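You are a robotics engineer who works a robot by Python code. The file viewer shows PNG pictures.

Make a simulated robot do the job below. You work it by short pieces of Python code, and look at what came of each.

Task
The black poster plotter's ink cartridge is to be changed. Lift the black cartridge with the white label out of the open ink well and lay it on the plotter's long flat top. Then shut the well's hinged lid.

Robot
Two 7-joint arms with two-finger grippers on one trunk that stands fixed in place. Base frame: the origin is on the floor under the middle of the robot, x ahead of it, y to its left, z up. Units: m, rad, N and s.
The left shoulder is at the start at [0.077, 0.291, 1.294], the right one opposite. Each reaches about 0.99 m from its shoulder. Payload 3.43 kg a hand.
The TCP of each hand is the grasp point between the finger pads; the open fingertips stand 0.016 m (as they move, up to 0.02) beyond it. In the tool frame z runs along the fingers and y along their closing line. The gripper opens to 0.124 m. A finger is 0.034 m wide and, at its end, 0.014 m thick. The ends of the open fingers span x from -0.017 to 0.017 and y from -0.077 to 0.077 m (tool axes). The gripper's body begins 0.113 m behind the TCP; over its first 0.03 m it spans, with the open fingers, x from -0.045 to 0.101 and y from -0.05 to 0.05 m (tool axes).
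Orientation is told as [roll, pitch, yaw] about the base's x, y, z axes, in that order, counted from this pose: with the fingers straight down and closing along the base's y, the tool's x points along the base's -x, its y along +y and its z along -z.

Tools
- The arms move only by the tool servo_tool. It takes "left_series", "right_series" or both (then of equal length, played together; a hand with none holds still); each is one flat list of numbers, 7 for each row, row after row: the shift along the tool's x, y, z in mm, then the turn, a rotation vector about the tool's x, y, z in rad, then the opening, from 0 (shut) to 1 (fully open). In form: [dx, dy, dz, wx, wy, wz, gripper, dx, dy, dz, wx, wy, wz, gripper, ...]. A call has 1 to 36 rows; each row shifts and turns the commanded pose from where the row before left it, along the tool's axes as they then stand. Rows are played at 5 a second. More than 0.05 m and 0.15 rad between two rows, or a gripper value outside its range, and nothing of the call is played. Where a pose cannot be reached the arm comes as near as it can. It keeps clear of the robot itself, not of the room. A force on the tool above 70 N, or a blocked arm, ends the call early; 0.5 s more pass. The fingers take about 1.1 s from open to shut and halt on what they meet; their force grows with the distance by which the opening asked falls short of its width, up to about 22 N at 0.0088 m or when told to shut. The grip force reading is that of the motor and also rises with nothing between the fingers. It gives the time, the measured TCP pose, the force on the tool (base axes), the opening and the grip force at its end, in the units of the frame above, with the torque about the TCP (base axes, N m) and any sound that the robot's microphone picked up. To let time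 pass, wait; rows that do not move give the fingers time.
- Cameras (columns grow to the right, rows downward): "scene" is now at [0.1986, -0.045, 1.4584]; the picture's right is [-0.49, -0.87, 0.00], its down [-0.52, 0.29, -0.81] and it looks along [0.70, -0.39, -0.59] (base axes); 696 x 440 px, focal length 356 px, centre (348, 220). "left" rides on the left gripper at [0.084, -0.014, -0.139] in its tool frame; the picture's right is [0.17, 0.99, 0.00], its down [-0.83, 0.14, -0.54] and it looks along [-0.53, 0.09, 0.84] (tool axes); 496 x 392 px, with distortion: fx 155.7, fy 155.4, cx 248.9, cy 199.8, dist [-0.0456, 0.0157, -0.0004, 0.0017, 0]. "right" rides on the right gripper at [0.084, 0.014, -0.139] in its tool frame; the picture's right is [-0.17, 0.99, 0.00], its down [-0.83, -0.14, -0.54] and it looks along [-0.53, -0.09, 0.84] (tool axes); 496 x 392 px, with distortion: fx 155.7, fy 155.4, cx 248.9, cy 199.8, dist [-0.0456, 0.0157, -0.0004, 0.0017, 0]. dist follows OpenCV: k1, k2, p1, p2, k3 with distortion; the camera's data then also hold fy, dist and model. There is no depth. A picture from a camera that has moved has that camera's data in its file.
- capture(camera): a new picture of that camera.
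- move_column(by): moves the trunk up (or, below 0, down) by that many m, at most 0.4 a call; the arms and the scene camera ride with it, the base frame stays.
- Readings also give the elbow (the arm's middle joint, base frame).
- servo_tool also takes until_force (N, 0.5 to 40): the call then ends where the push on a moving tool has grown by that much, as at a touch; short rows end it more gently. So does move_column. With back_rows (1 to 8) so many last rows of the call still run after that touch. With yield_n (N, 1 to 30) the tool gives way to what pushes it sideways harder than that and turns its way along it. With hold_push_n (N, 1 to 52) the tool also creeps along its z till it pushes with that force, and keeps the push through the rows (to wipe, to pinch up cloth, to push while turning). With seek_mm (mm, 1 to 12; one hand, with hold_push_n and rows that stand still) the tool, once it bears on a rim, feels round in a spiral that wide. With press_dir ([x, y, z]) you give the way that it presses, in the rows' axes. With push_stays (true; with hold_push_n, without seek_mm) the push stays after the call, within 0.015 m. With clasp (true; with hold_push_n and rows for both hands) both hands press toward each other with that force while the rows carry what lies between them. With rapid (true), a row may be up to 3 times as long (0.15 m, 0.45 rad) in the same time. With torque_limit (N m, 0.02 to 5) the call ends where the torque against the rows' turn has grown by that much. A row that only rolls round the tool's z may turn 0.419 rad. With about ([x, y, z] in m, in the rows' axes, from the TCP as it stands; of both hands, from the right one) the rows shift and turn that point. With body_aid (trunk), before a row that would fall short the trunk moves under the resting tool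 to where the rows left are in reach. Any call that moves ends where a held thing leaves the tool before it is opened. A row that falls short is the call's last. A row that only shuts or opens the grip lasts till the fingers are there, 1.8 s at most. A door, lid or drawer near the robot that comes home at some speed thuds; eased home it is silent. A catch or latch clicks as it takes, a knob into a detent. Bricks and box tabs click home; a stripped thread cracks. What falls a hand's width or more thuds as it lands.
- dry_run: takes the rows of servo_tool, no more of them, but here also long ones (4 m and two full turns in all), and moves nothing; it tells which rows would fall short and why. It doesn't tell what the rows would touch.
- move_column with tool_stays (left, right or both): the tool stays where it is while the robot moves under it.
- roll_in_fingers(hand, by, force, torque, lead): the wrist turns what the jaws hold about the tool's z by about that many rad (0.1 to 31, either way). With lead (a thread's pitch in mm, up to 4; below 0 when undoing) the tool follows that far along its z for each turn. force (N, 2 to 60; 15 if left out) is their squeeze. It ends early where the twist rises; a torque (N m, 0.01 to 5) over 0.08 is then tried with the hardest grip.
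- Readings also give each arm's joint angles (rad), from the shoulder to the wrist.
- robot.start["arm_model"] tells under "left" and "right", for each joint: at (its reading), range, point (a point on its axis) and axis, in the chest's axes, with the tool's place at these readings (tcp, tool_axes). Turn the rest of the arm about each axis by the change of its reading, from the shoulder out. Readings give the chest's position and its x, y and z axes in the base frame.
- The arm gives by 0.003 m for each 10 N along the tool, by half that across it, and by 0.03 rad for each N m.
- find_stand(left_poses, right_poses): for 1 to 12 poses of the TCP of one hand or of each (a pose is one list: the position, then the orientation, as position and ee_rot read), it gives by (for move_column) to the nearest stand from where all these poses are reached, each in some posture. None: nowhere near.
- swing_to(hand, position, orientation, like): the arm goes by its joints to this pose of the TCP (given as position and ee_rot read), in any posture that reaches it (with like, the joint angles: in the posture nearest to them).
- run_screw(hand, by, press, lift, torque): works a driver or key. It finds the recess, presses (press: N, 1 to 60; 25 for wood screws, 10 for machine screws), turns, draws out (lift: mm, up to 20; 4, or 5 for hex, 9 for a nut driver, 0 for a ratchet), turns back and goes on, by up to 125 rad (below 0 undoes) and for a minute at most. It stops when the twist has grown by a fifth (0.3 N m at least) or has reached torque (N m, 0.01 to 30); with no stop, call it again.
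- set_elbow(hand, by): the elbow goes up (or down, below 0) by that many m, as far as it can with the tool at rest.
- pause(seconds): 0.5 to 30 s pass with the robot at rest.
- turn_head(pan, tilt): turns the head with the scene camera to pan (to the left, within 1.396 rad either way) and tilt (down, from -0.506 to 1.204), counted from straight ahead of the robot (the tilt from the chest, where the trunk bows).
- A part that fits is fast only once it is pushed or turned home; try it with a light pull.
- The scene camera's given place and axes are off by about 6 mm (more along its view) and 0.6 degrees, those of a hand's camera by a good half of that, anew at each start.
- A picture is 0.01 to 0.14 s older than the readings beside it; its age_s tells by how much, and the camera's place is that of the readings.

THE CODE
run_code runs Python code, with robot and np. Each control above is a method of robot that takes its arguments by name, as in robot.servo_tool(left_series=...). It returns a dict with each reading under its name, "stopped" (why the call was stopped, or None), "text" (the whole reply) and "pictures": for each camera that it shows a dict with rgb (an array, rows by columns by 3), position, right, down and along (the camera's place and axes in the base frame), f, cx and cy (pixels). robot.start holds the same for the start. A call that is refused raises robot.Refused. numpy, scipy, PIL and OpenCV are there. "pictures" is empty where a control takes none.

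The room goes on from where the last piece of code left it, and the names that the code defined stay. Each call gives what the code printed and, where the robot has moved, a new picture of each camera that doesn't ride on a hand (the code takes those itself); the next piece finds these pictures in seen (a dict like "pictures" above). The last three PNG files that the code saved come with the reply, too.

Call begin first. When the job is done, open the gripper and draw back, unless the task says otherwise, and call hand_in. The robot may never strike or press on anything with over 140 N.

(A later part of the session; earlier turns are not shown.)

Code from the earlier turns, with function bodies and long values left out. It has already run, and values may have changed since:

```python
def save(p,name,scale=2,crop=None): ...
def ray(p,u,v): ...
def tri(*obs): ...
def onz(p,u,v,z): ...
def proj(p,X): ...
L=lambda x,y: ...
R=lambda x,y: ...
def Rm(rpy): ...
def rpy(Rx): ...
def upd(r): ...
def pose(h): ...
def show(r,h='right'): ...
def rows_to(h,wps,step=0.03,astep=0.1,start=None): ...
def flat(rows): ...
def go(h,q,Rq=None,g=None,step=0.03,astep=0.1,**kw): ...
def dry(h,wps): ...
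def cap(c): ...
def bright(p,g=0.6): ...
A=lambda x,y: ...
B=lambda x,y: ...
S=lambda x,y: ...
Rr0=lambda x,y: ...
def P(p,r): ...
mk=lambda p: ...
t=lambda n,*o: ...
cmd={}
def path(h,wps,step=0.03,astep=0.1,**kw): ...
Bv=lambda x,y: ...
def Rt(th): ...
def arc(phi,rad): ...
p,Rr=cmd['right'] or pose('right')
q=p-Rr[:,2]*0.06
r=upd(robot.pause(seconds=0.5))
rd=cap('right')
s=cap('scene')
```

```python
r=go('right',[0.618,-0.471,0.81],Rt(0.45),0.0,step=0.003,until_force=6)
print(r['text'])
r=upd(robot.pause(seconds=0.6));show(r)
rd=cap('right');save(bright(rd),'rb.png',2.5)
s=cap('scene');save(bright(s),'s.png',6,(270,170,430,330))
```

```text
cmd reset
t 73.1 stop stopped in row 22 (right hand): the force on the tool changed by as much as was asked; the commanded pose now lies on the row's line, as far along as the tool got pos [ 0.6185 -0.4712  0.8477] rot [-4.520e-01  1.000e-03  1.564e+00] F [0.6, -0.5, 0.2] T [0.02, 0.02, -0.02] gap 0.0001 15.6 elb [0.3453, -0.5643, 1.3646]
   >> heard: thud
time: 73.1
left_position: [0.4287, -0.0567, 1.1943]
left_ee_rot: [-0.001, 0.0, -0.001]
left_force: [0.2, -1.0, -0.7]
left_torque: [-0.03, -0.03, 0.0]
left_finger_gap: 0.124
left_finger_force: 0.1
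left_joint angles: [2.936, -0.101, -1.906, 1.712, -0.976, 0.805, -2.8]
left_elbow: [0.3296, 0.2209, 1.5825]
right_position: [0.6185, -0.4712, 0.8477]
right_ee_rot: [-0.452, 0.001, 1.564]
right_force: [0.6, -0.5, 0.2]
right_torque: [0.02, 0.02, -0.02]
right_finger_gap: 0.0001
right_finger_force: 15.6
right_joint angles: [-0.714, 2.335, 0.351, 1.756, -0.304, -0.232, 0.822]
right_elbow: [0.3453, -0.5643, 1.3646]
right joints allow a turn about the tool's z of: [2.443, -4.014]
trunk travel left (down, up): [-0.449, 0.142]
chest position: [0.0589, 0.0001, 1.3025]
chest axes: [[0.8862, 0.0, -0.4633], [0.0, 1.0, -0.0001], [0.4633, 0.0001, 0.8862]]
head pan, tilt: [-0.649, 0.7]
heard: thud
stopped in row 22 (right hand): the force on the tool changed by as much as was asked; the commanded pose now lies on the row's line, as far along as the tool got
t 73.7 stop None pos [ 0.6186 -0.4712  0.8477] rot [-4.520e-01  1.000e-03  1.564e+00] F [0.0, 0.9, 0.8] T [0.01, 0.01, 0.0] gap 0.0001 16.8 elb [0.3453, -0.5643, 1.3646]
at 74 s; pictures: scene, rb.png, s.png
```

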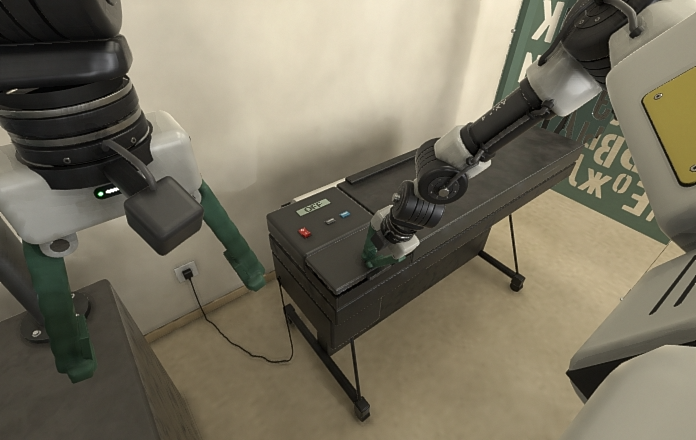

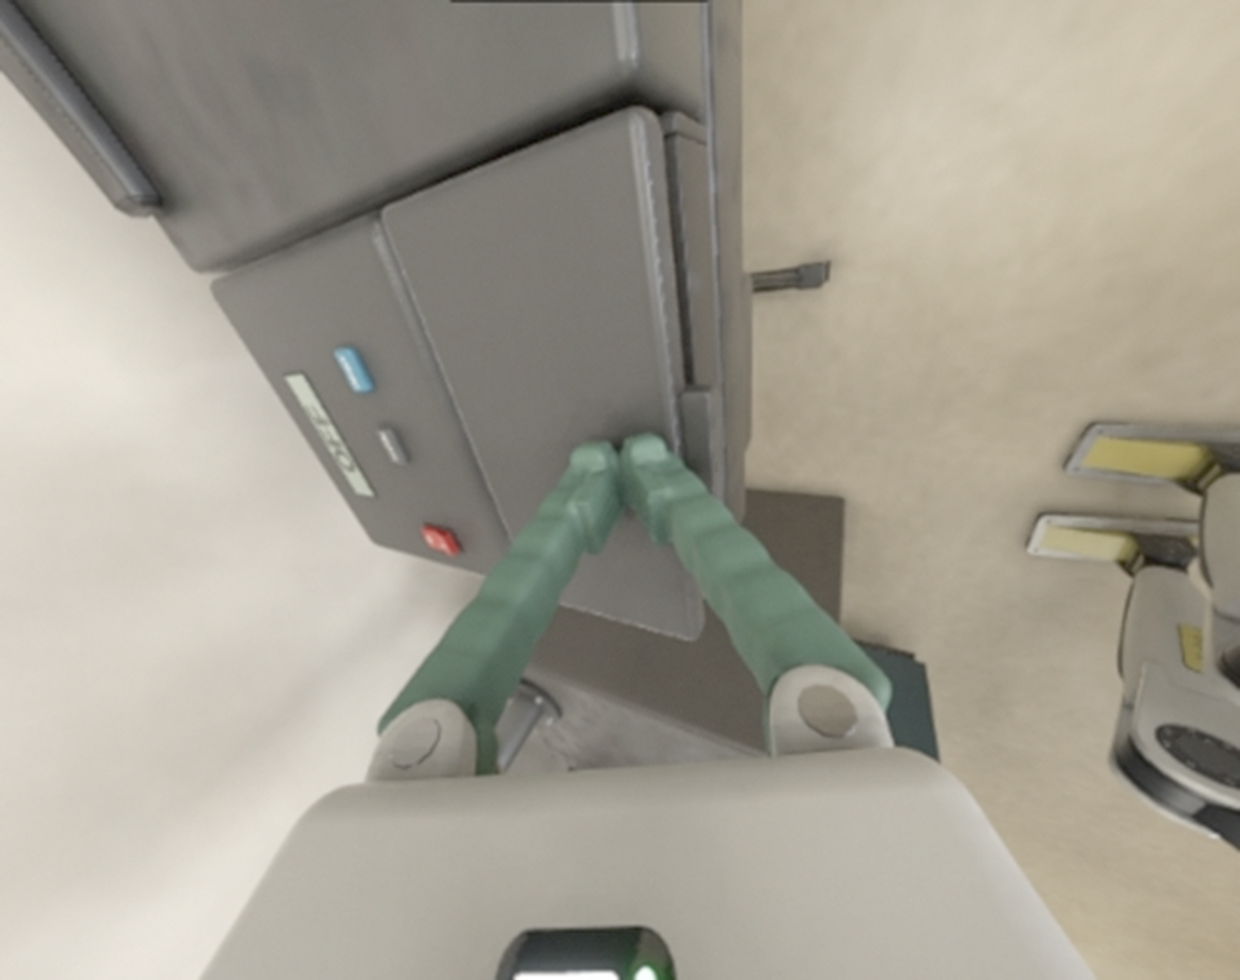

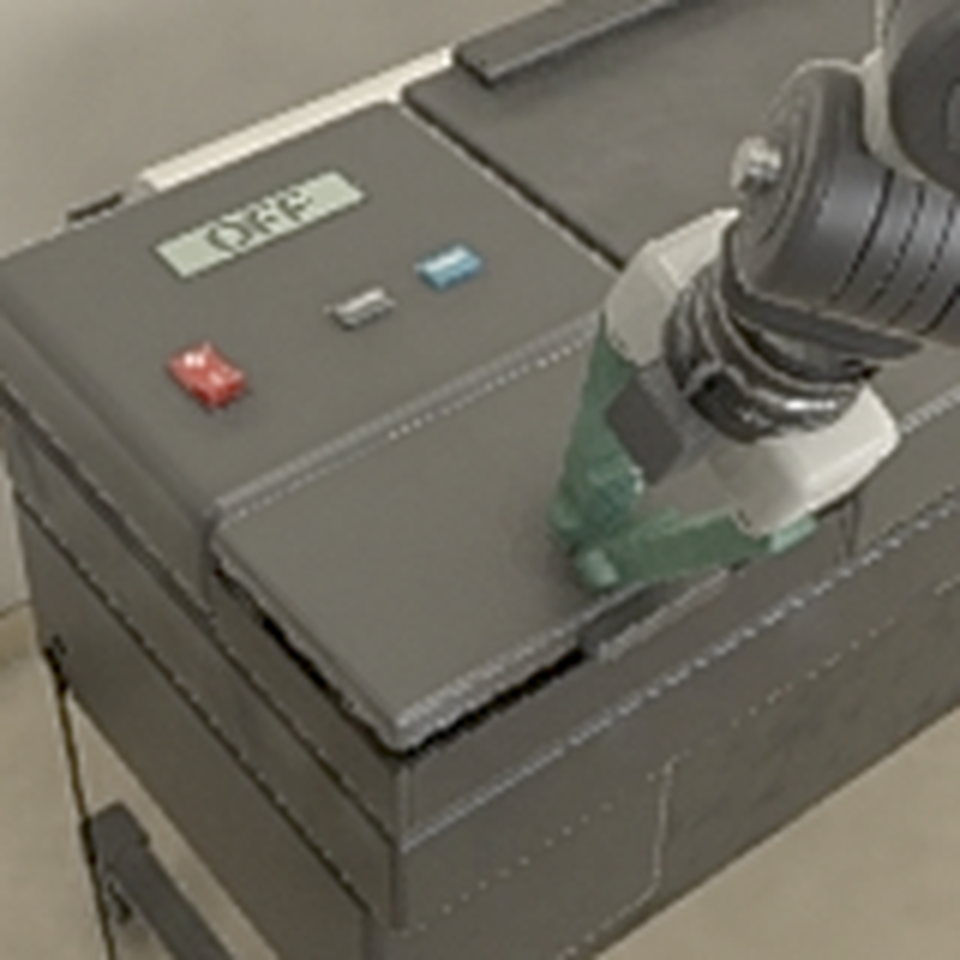

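```python
p,Rr=pose('right')
for k in range(5):
    r=go('right',p+[0,0,-0.001*(k+1)],Rr,0.0,step=0.001)
    r=upd(robot.pause(seconds=0.5));show(r)
    if r['right_force'][2]>7: break
rd=cap('right');save(bright(rd),'ra.png',2)
r=go('right',p+[-0.005,0,0.05],Rr,0.0,step=0.008)
r=go('right',[0.52,-0.471,0.90],Rt(0.9),1.0,step=0.015,astep=0.07)
r=go('right',[0.50,-0.471,0.86],Rt(1.1),1.0,step=0.015,astep=0.07)
robot.pause(seconds=1)
rf=cap('right');save(bright(rf),'rb.png',2.5)
s=cap('scene');save(bright(s),'s.png',6,(270,170,460,330))
```

```text
t 74.1 stop None pos [ 0.6186 -0.4712  0.8476] rot [-4.530e-01 -1.000e-03  1.566e+00] F [-0.4, -0.3, 2.1] T [0.02, 0.01, -0.01] gap 0.0001 15.6 elb [0.3453, -0.5643, 1.3646]
t 74.6 stop None pos [ 0.6186 -0.4712  0.8476] rot [-4.530e-01  1.000e-03  1.566e+00] F [0.1, -0.1, 2.5] T [0.01, 0.01, -0.01] gap 0.0001 16.2 elb [0.3453, -0.5643, 1.3646]
t 75.1 stop None pos [ 0.6186 -0.4712  0.8476] rot [-4.530e-01  1.000e-03  1.566e+00] F [0.5, -1.2, 5.5] T [-0.04, 0.01, -0.02] gap 0.0001 16.0 elb [0.3415, -0.5617, 1.3641]
t 75.6 stop None pos [ 0.6186 -0.4712  0.8476] rot [-4.530e-01  1.000e-03  1.566e+00] F [-0.5, -1.4, 4.3] T [0.0, 0.0, 0.01] gap 0.0001 16.2 elb [0.3415, -0.5617, 1.3641]
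t 75.9 stop None pos [ 0.6186 -0.4712  0.8476] rot [-4.530e-01  1.000e-03  1.566e+00] F [-0.2, -0.9, 4.5] T [-0.05, 0.01, 0.01] gap 0.0001 16.6 elb [0.3415, -0.5617, 1.3641]
t 76.4 stop None pos [ 0.6186 -0.4712  0.8476] rot [-4.530e-01  1.000e-03  1.566e+00] F [0.0, -1.5, 4.9] T [-0.04, 0.02, 0.01] gap 0.0001 16.5 elb [0.3415, -0.5617, 1.3641]
t 76.7 stop None pos [ 0.6186 -0.4712  0.8475] rot [-4.530e-01  1.000e-03  1.566e+00] F [-0.6, -1.0, 7.5] T [-0.01, 0.05, 0.07] gap 0.0001 16.4 elb [0.3415, -0.5617, 1.3641]
t 77.2 stop None pos [ 0.6186 -0.4712  0.8475] rot [-4.530e-01  1.000e-03  1.566e+00] F [-1.3, -1.0, 6.9] T [0.02, 0.04, 0.01] gap 0.0001 16.4 elb [0.3415, -0.5617, 1.3641]
cmd reset
t 77.5 stop None pos [ 0.6186 -0.4712  0.8475] rot [-0.456  0.002  1.565] F [-1.1, -2.0, 9.4] T [0.01, 0.03, 0.0] gap 0.0001 16.4 elb [0.3415, -0.5617, 1.3641]
t 78.0 stop None pos [ 0.6186 -0.4712  0.8475] rot [-0.456  0.002  1.565] F [-0.8, -2.1, 8.2] T [-0.03, 0.05, 0.02] gap 0.0001 16.6 elb [0.3415, -0.5617, 1.3641]
t 79.8 stop None pos [ 0.6127 -0.4705  0.8945] rot [-0.448 -0.004  1.565] F [0.7, 0.5, -0.3] T [0.04, 0.0, -0.01] gap 0.0001 16.5 elb [0.3231, -0.5719, 1.3978]
cmd reset
t 81.7 stop None pos [ 0.5229 -0.4697  0.8962] rot [-0.895 -0.003  1.575] F [0.6, 0.6, 0.5] T [0.03, 0.04, -0.02] gap 0.1239 0.2 elb [0.1773, -0.6618, 1.3027]
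cmd reset
t 82.8 stop None pos [ 0.4995 -0.4731  0.8639] rot [-1.082 -0.002  1.574] F [-0.2, 0.1, 0.1] T [0.03, -0.01, -0.01] gap 0.1239 0.1 elb [0.2787, -0.6157, 1.2465]
   >> right hand out of reach, approached as far as the arm can: row 3 (row 3: joint 1 at its end (1 is at the shoulder); short by 0.004 m and 0.017 rad)
at 84 s; pictures: scene, ra.png, rb.png, s.png
```

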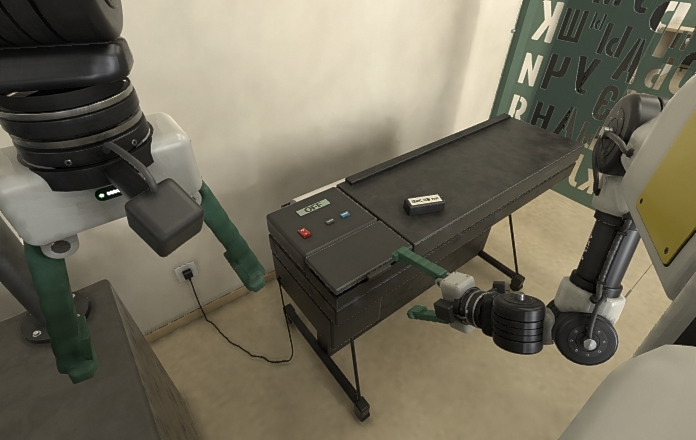

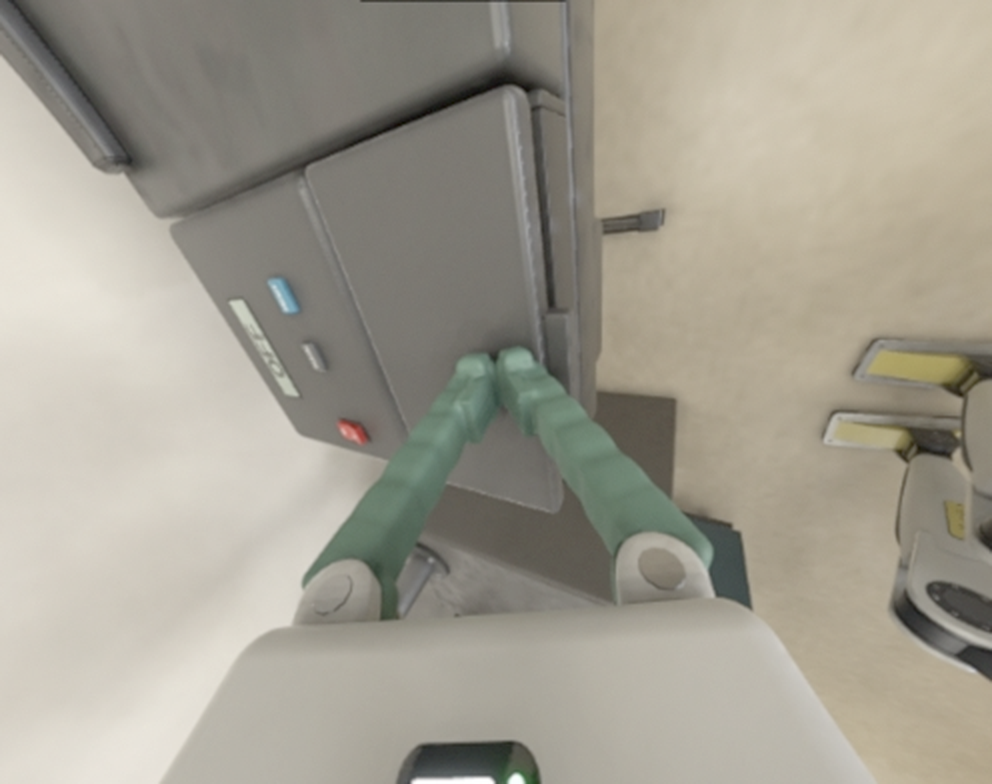

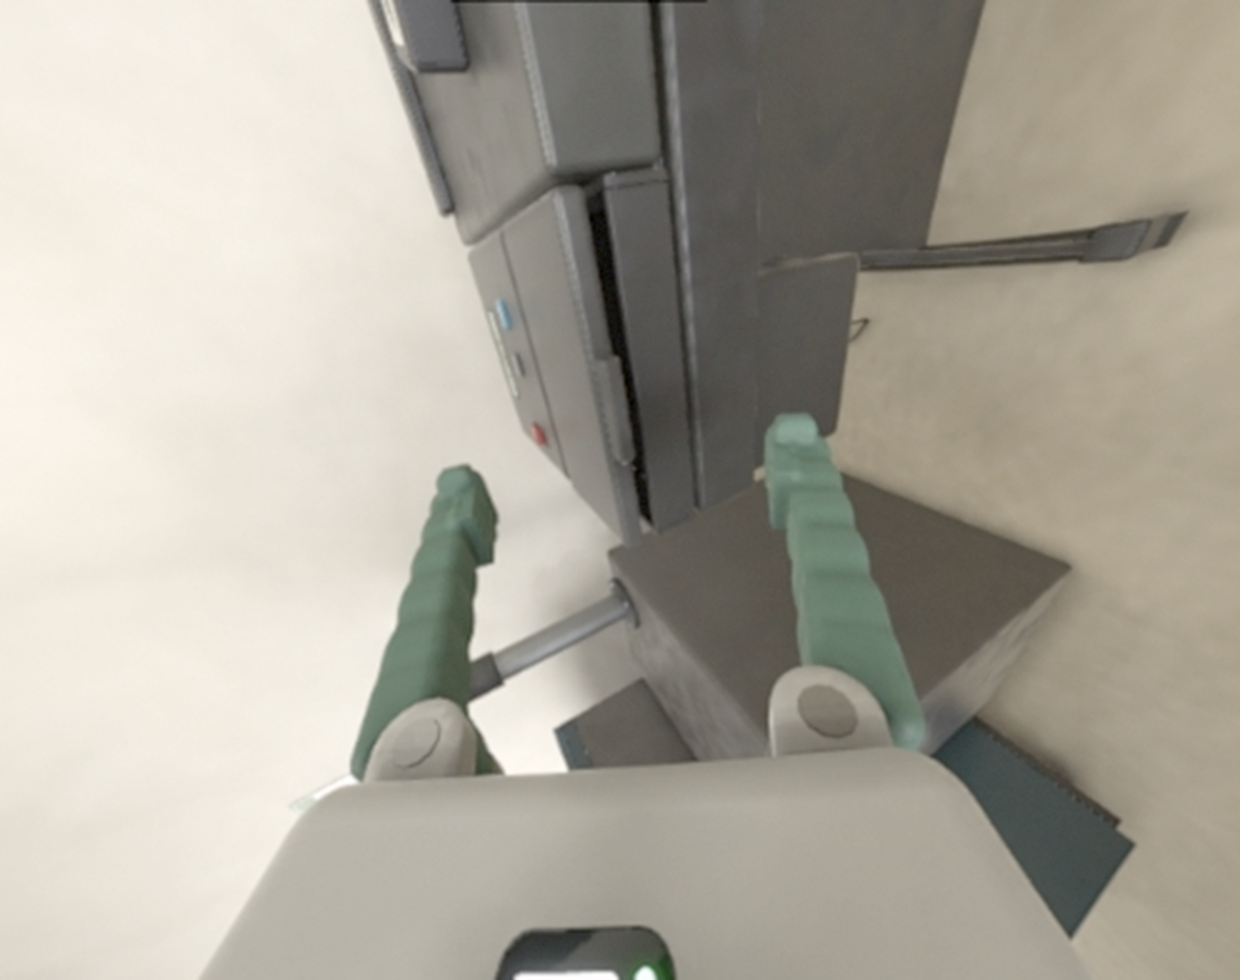

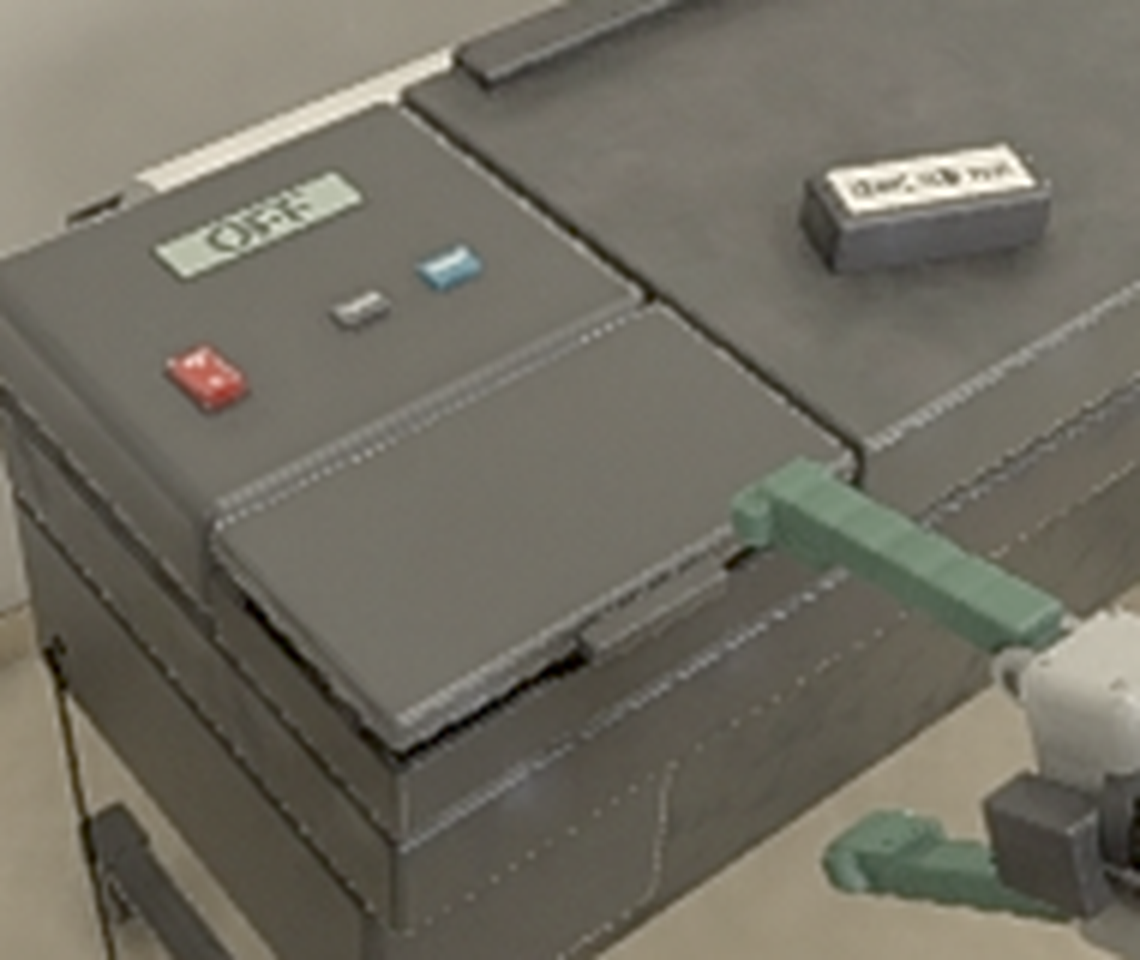

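```python
r=path('right',[([0.50,-0.48,0.93],Rt(0.8),1.0),([0.47,-0.52,1.05],Rt(0.3),1.0)],step=0.02,astep=0.07)
robot.pause(seconds=2)
s=cap('scene');save(bright(s),'s.png',5,(260,150,480,330))
```

```text
t 86.8 stop None pos [ 0.4699 -0.5187  1.0512] rot [-0.303  0.     1.564] F [-0.3, 0.1, -0.5] T [0.01, -0.02, 0.0] gap 0.1239 0.0 elb [0.1815, -0.5498, 1.5581]
at 89 s; pictures: scene, s.png
```

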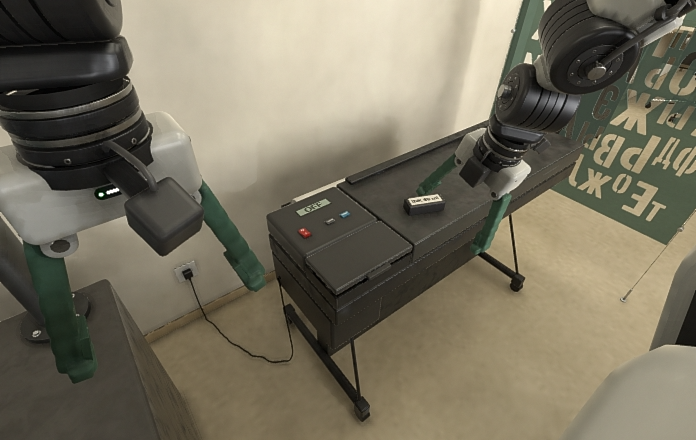

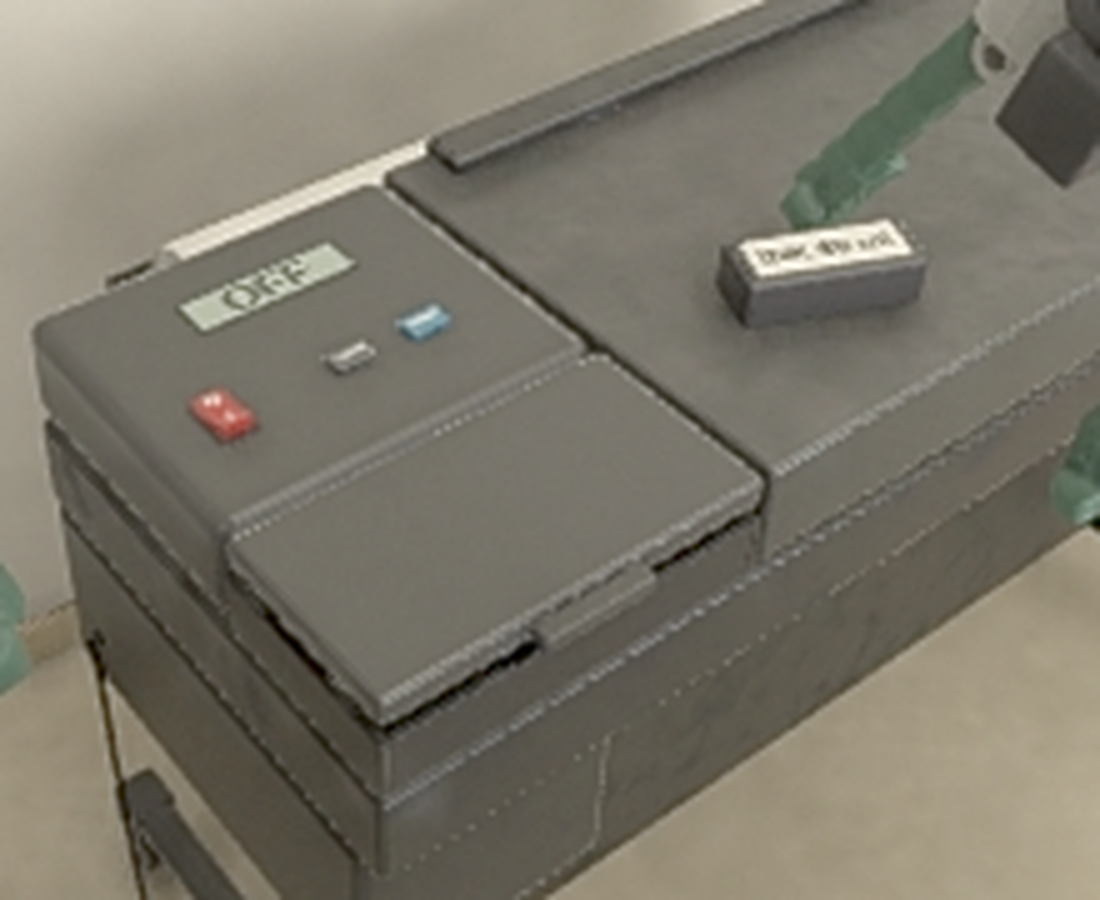

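Request:
hand_in()

```text
Handed in.
```

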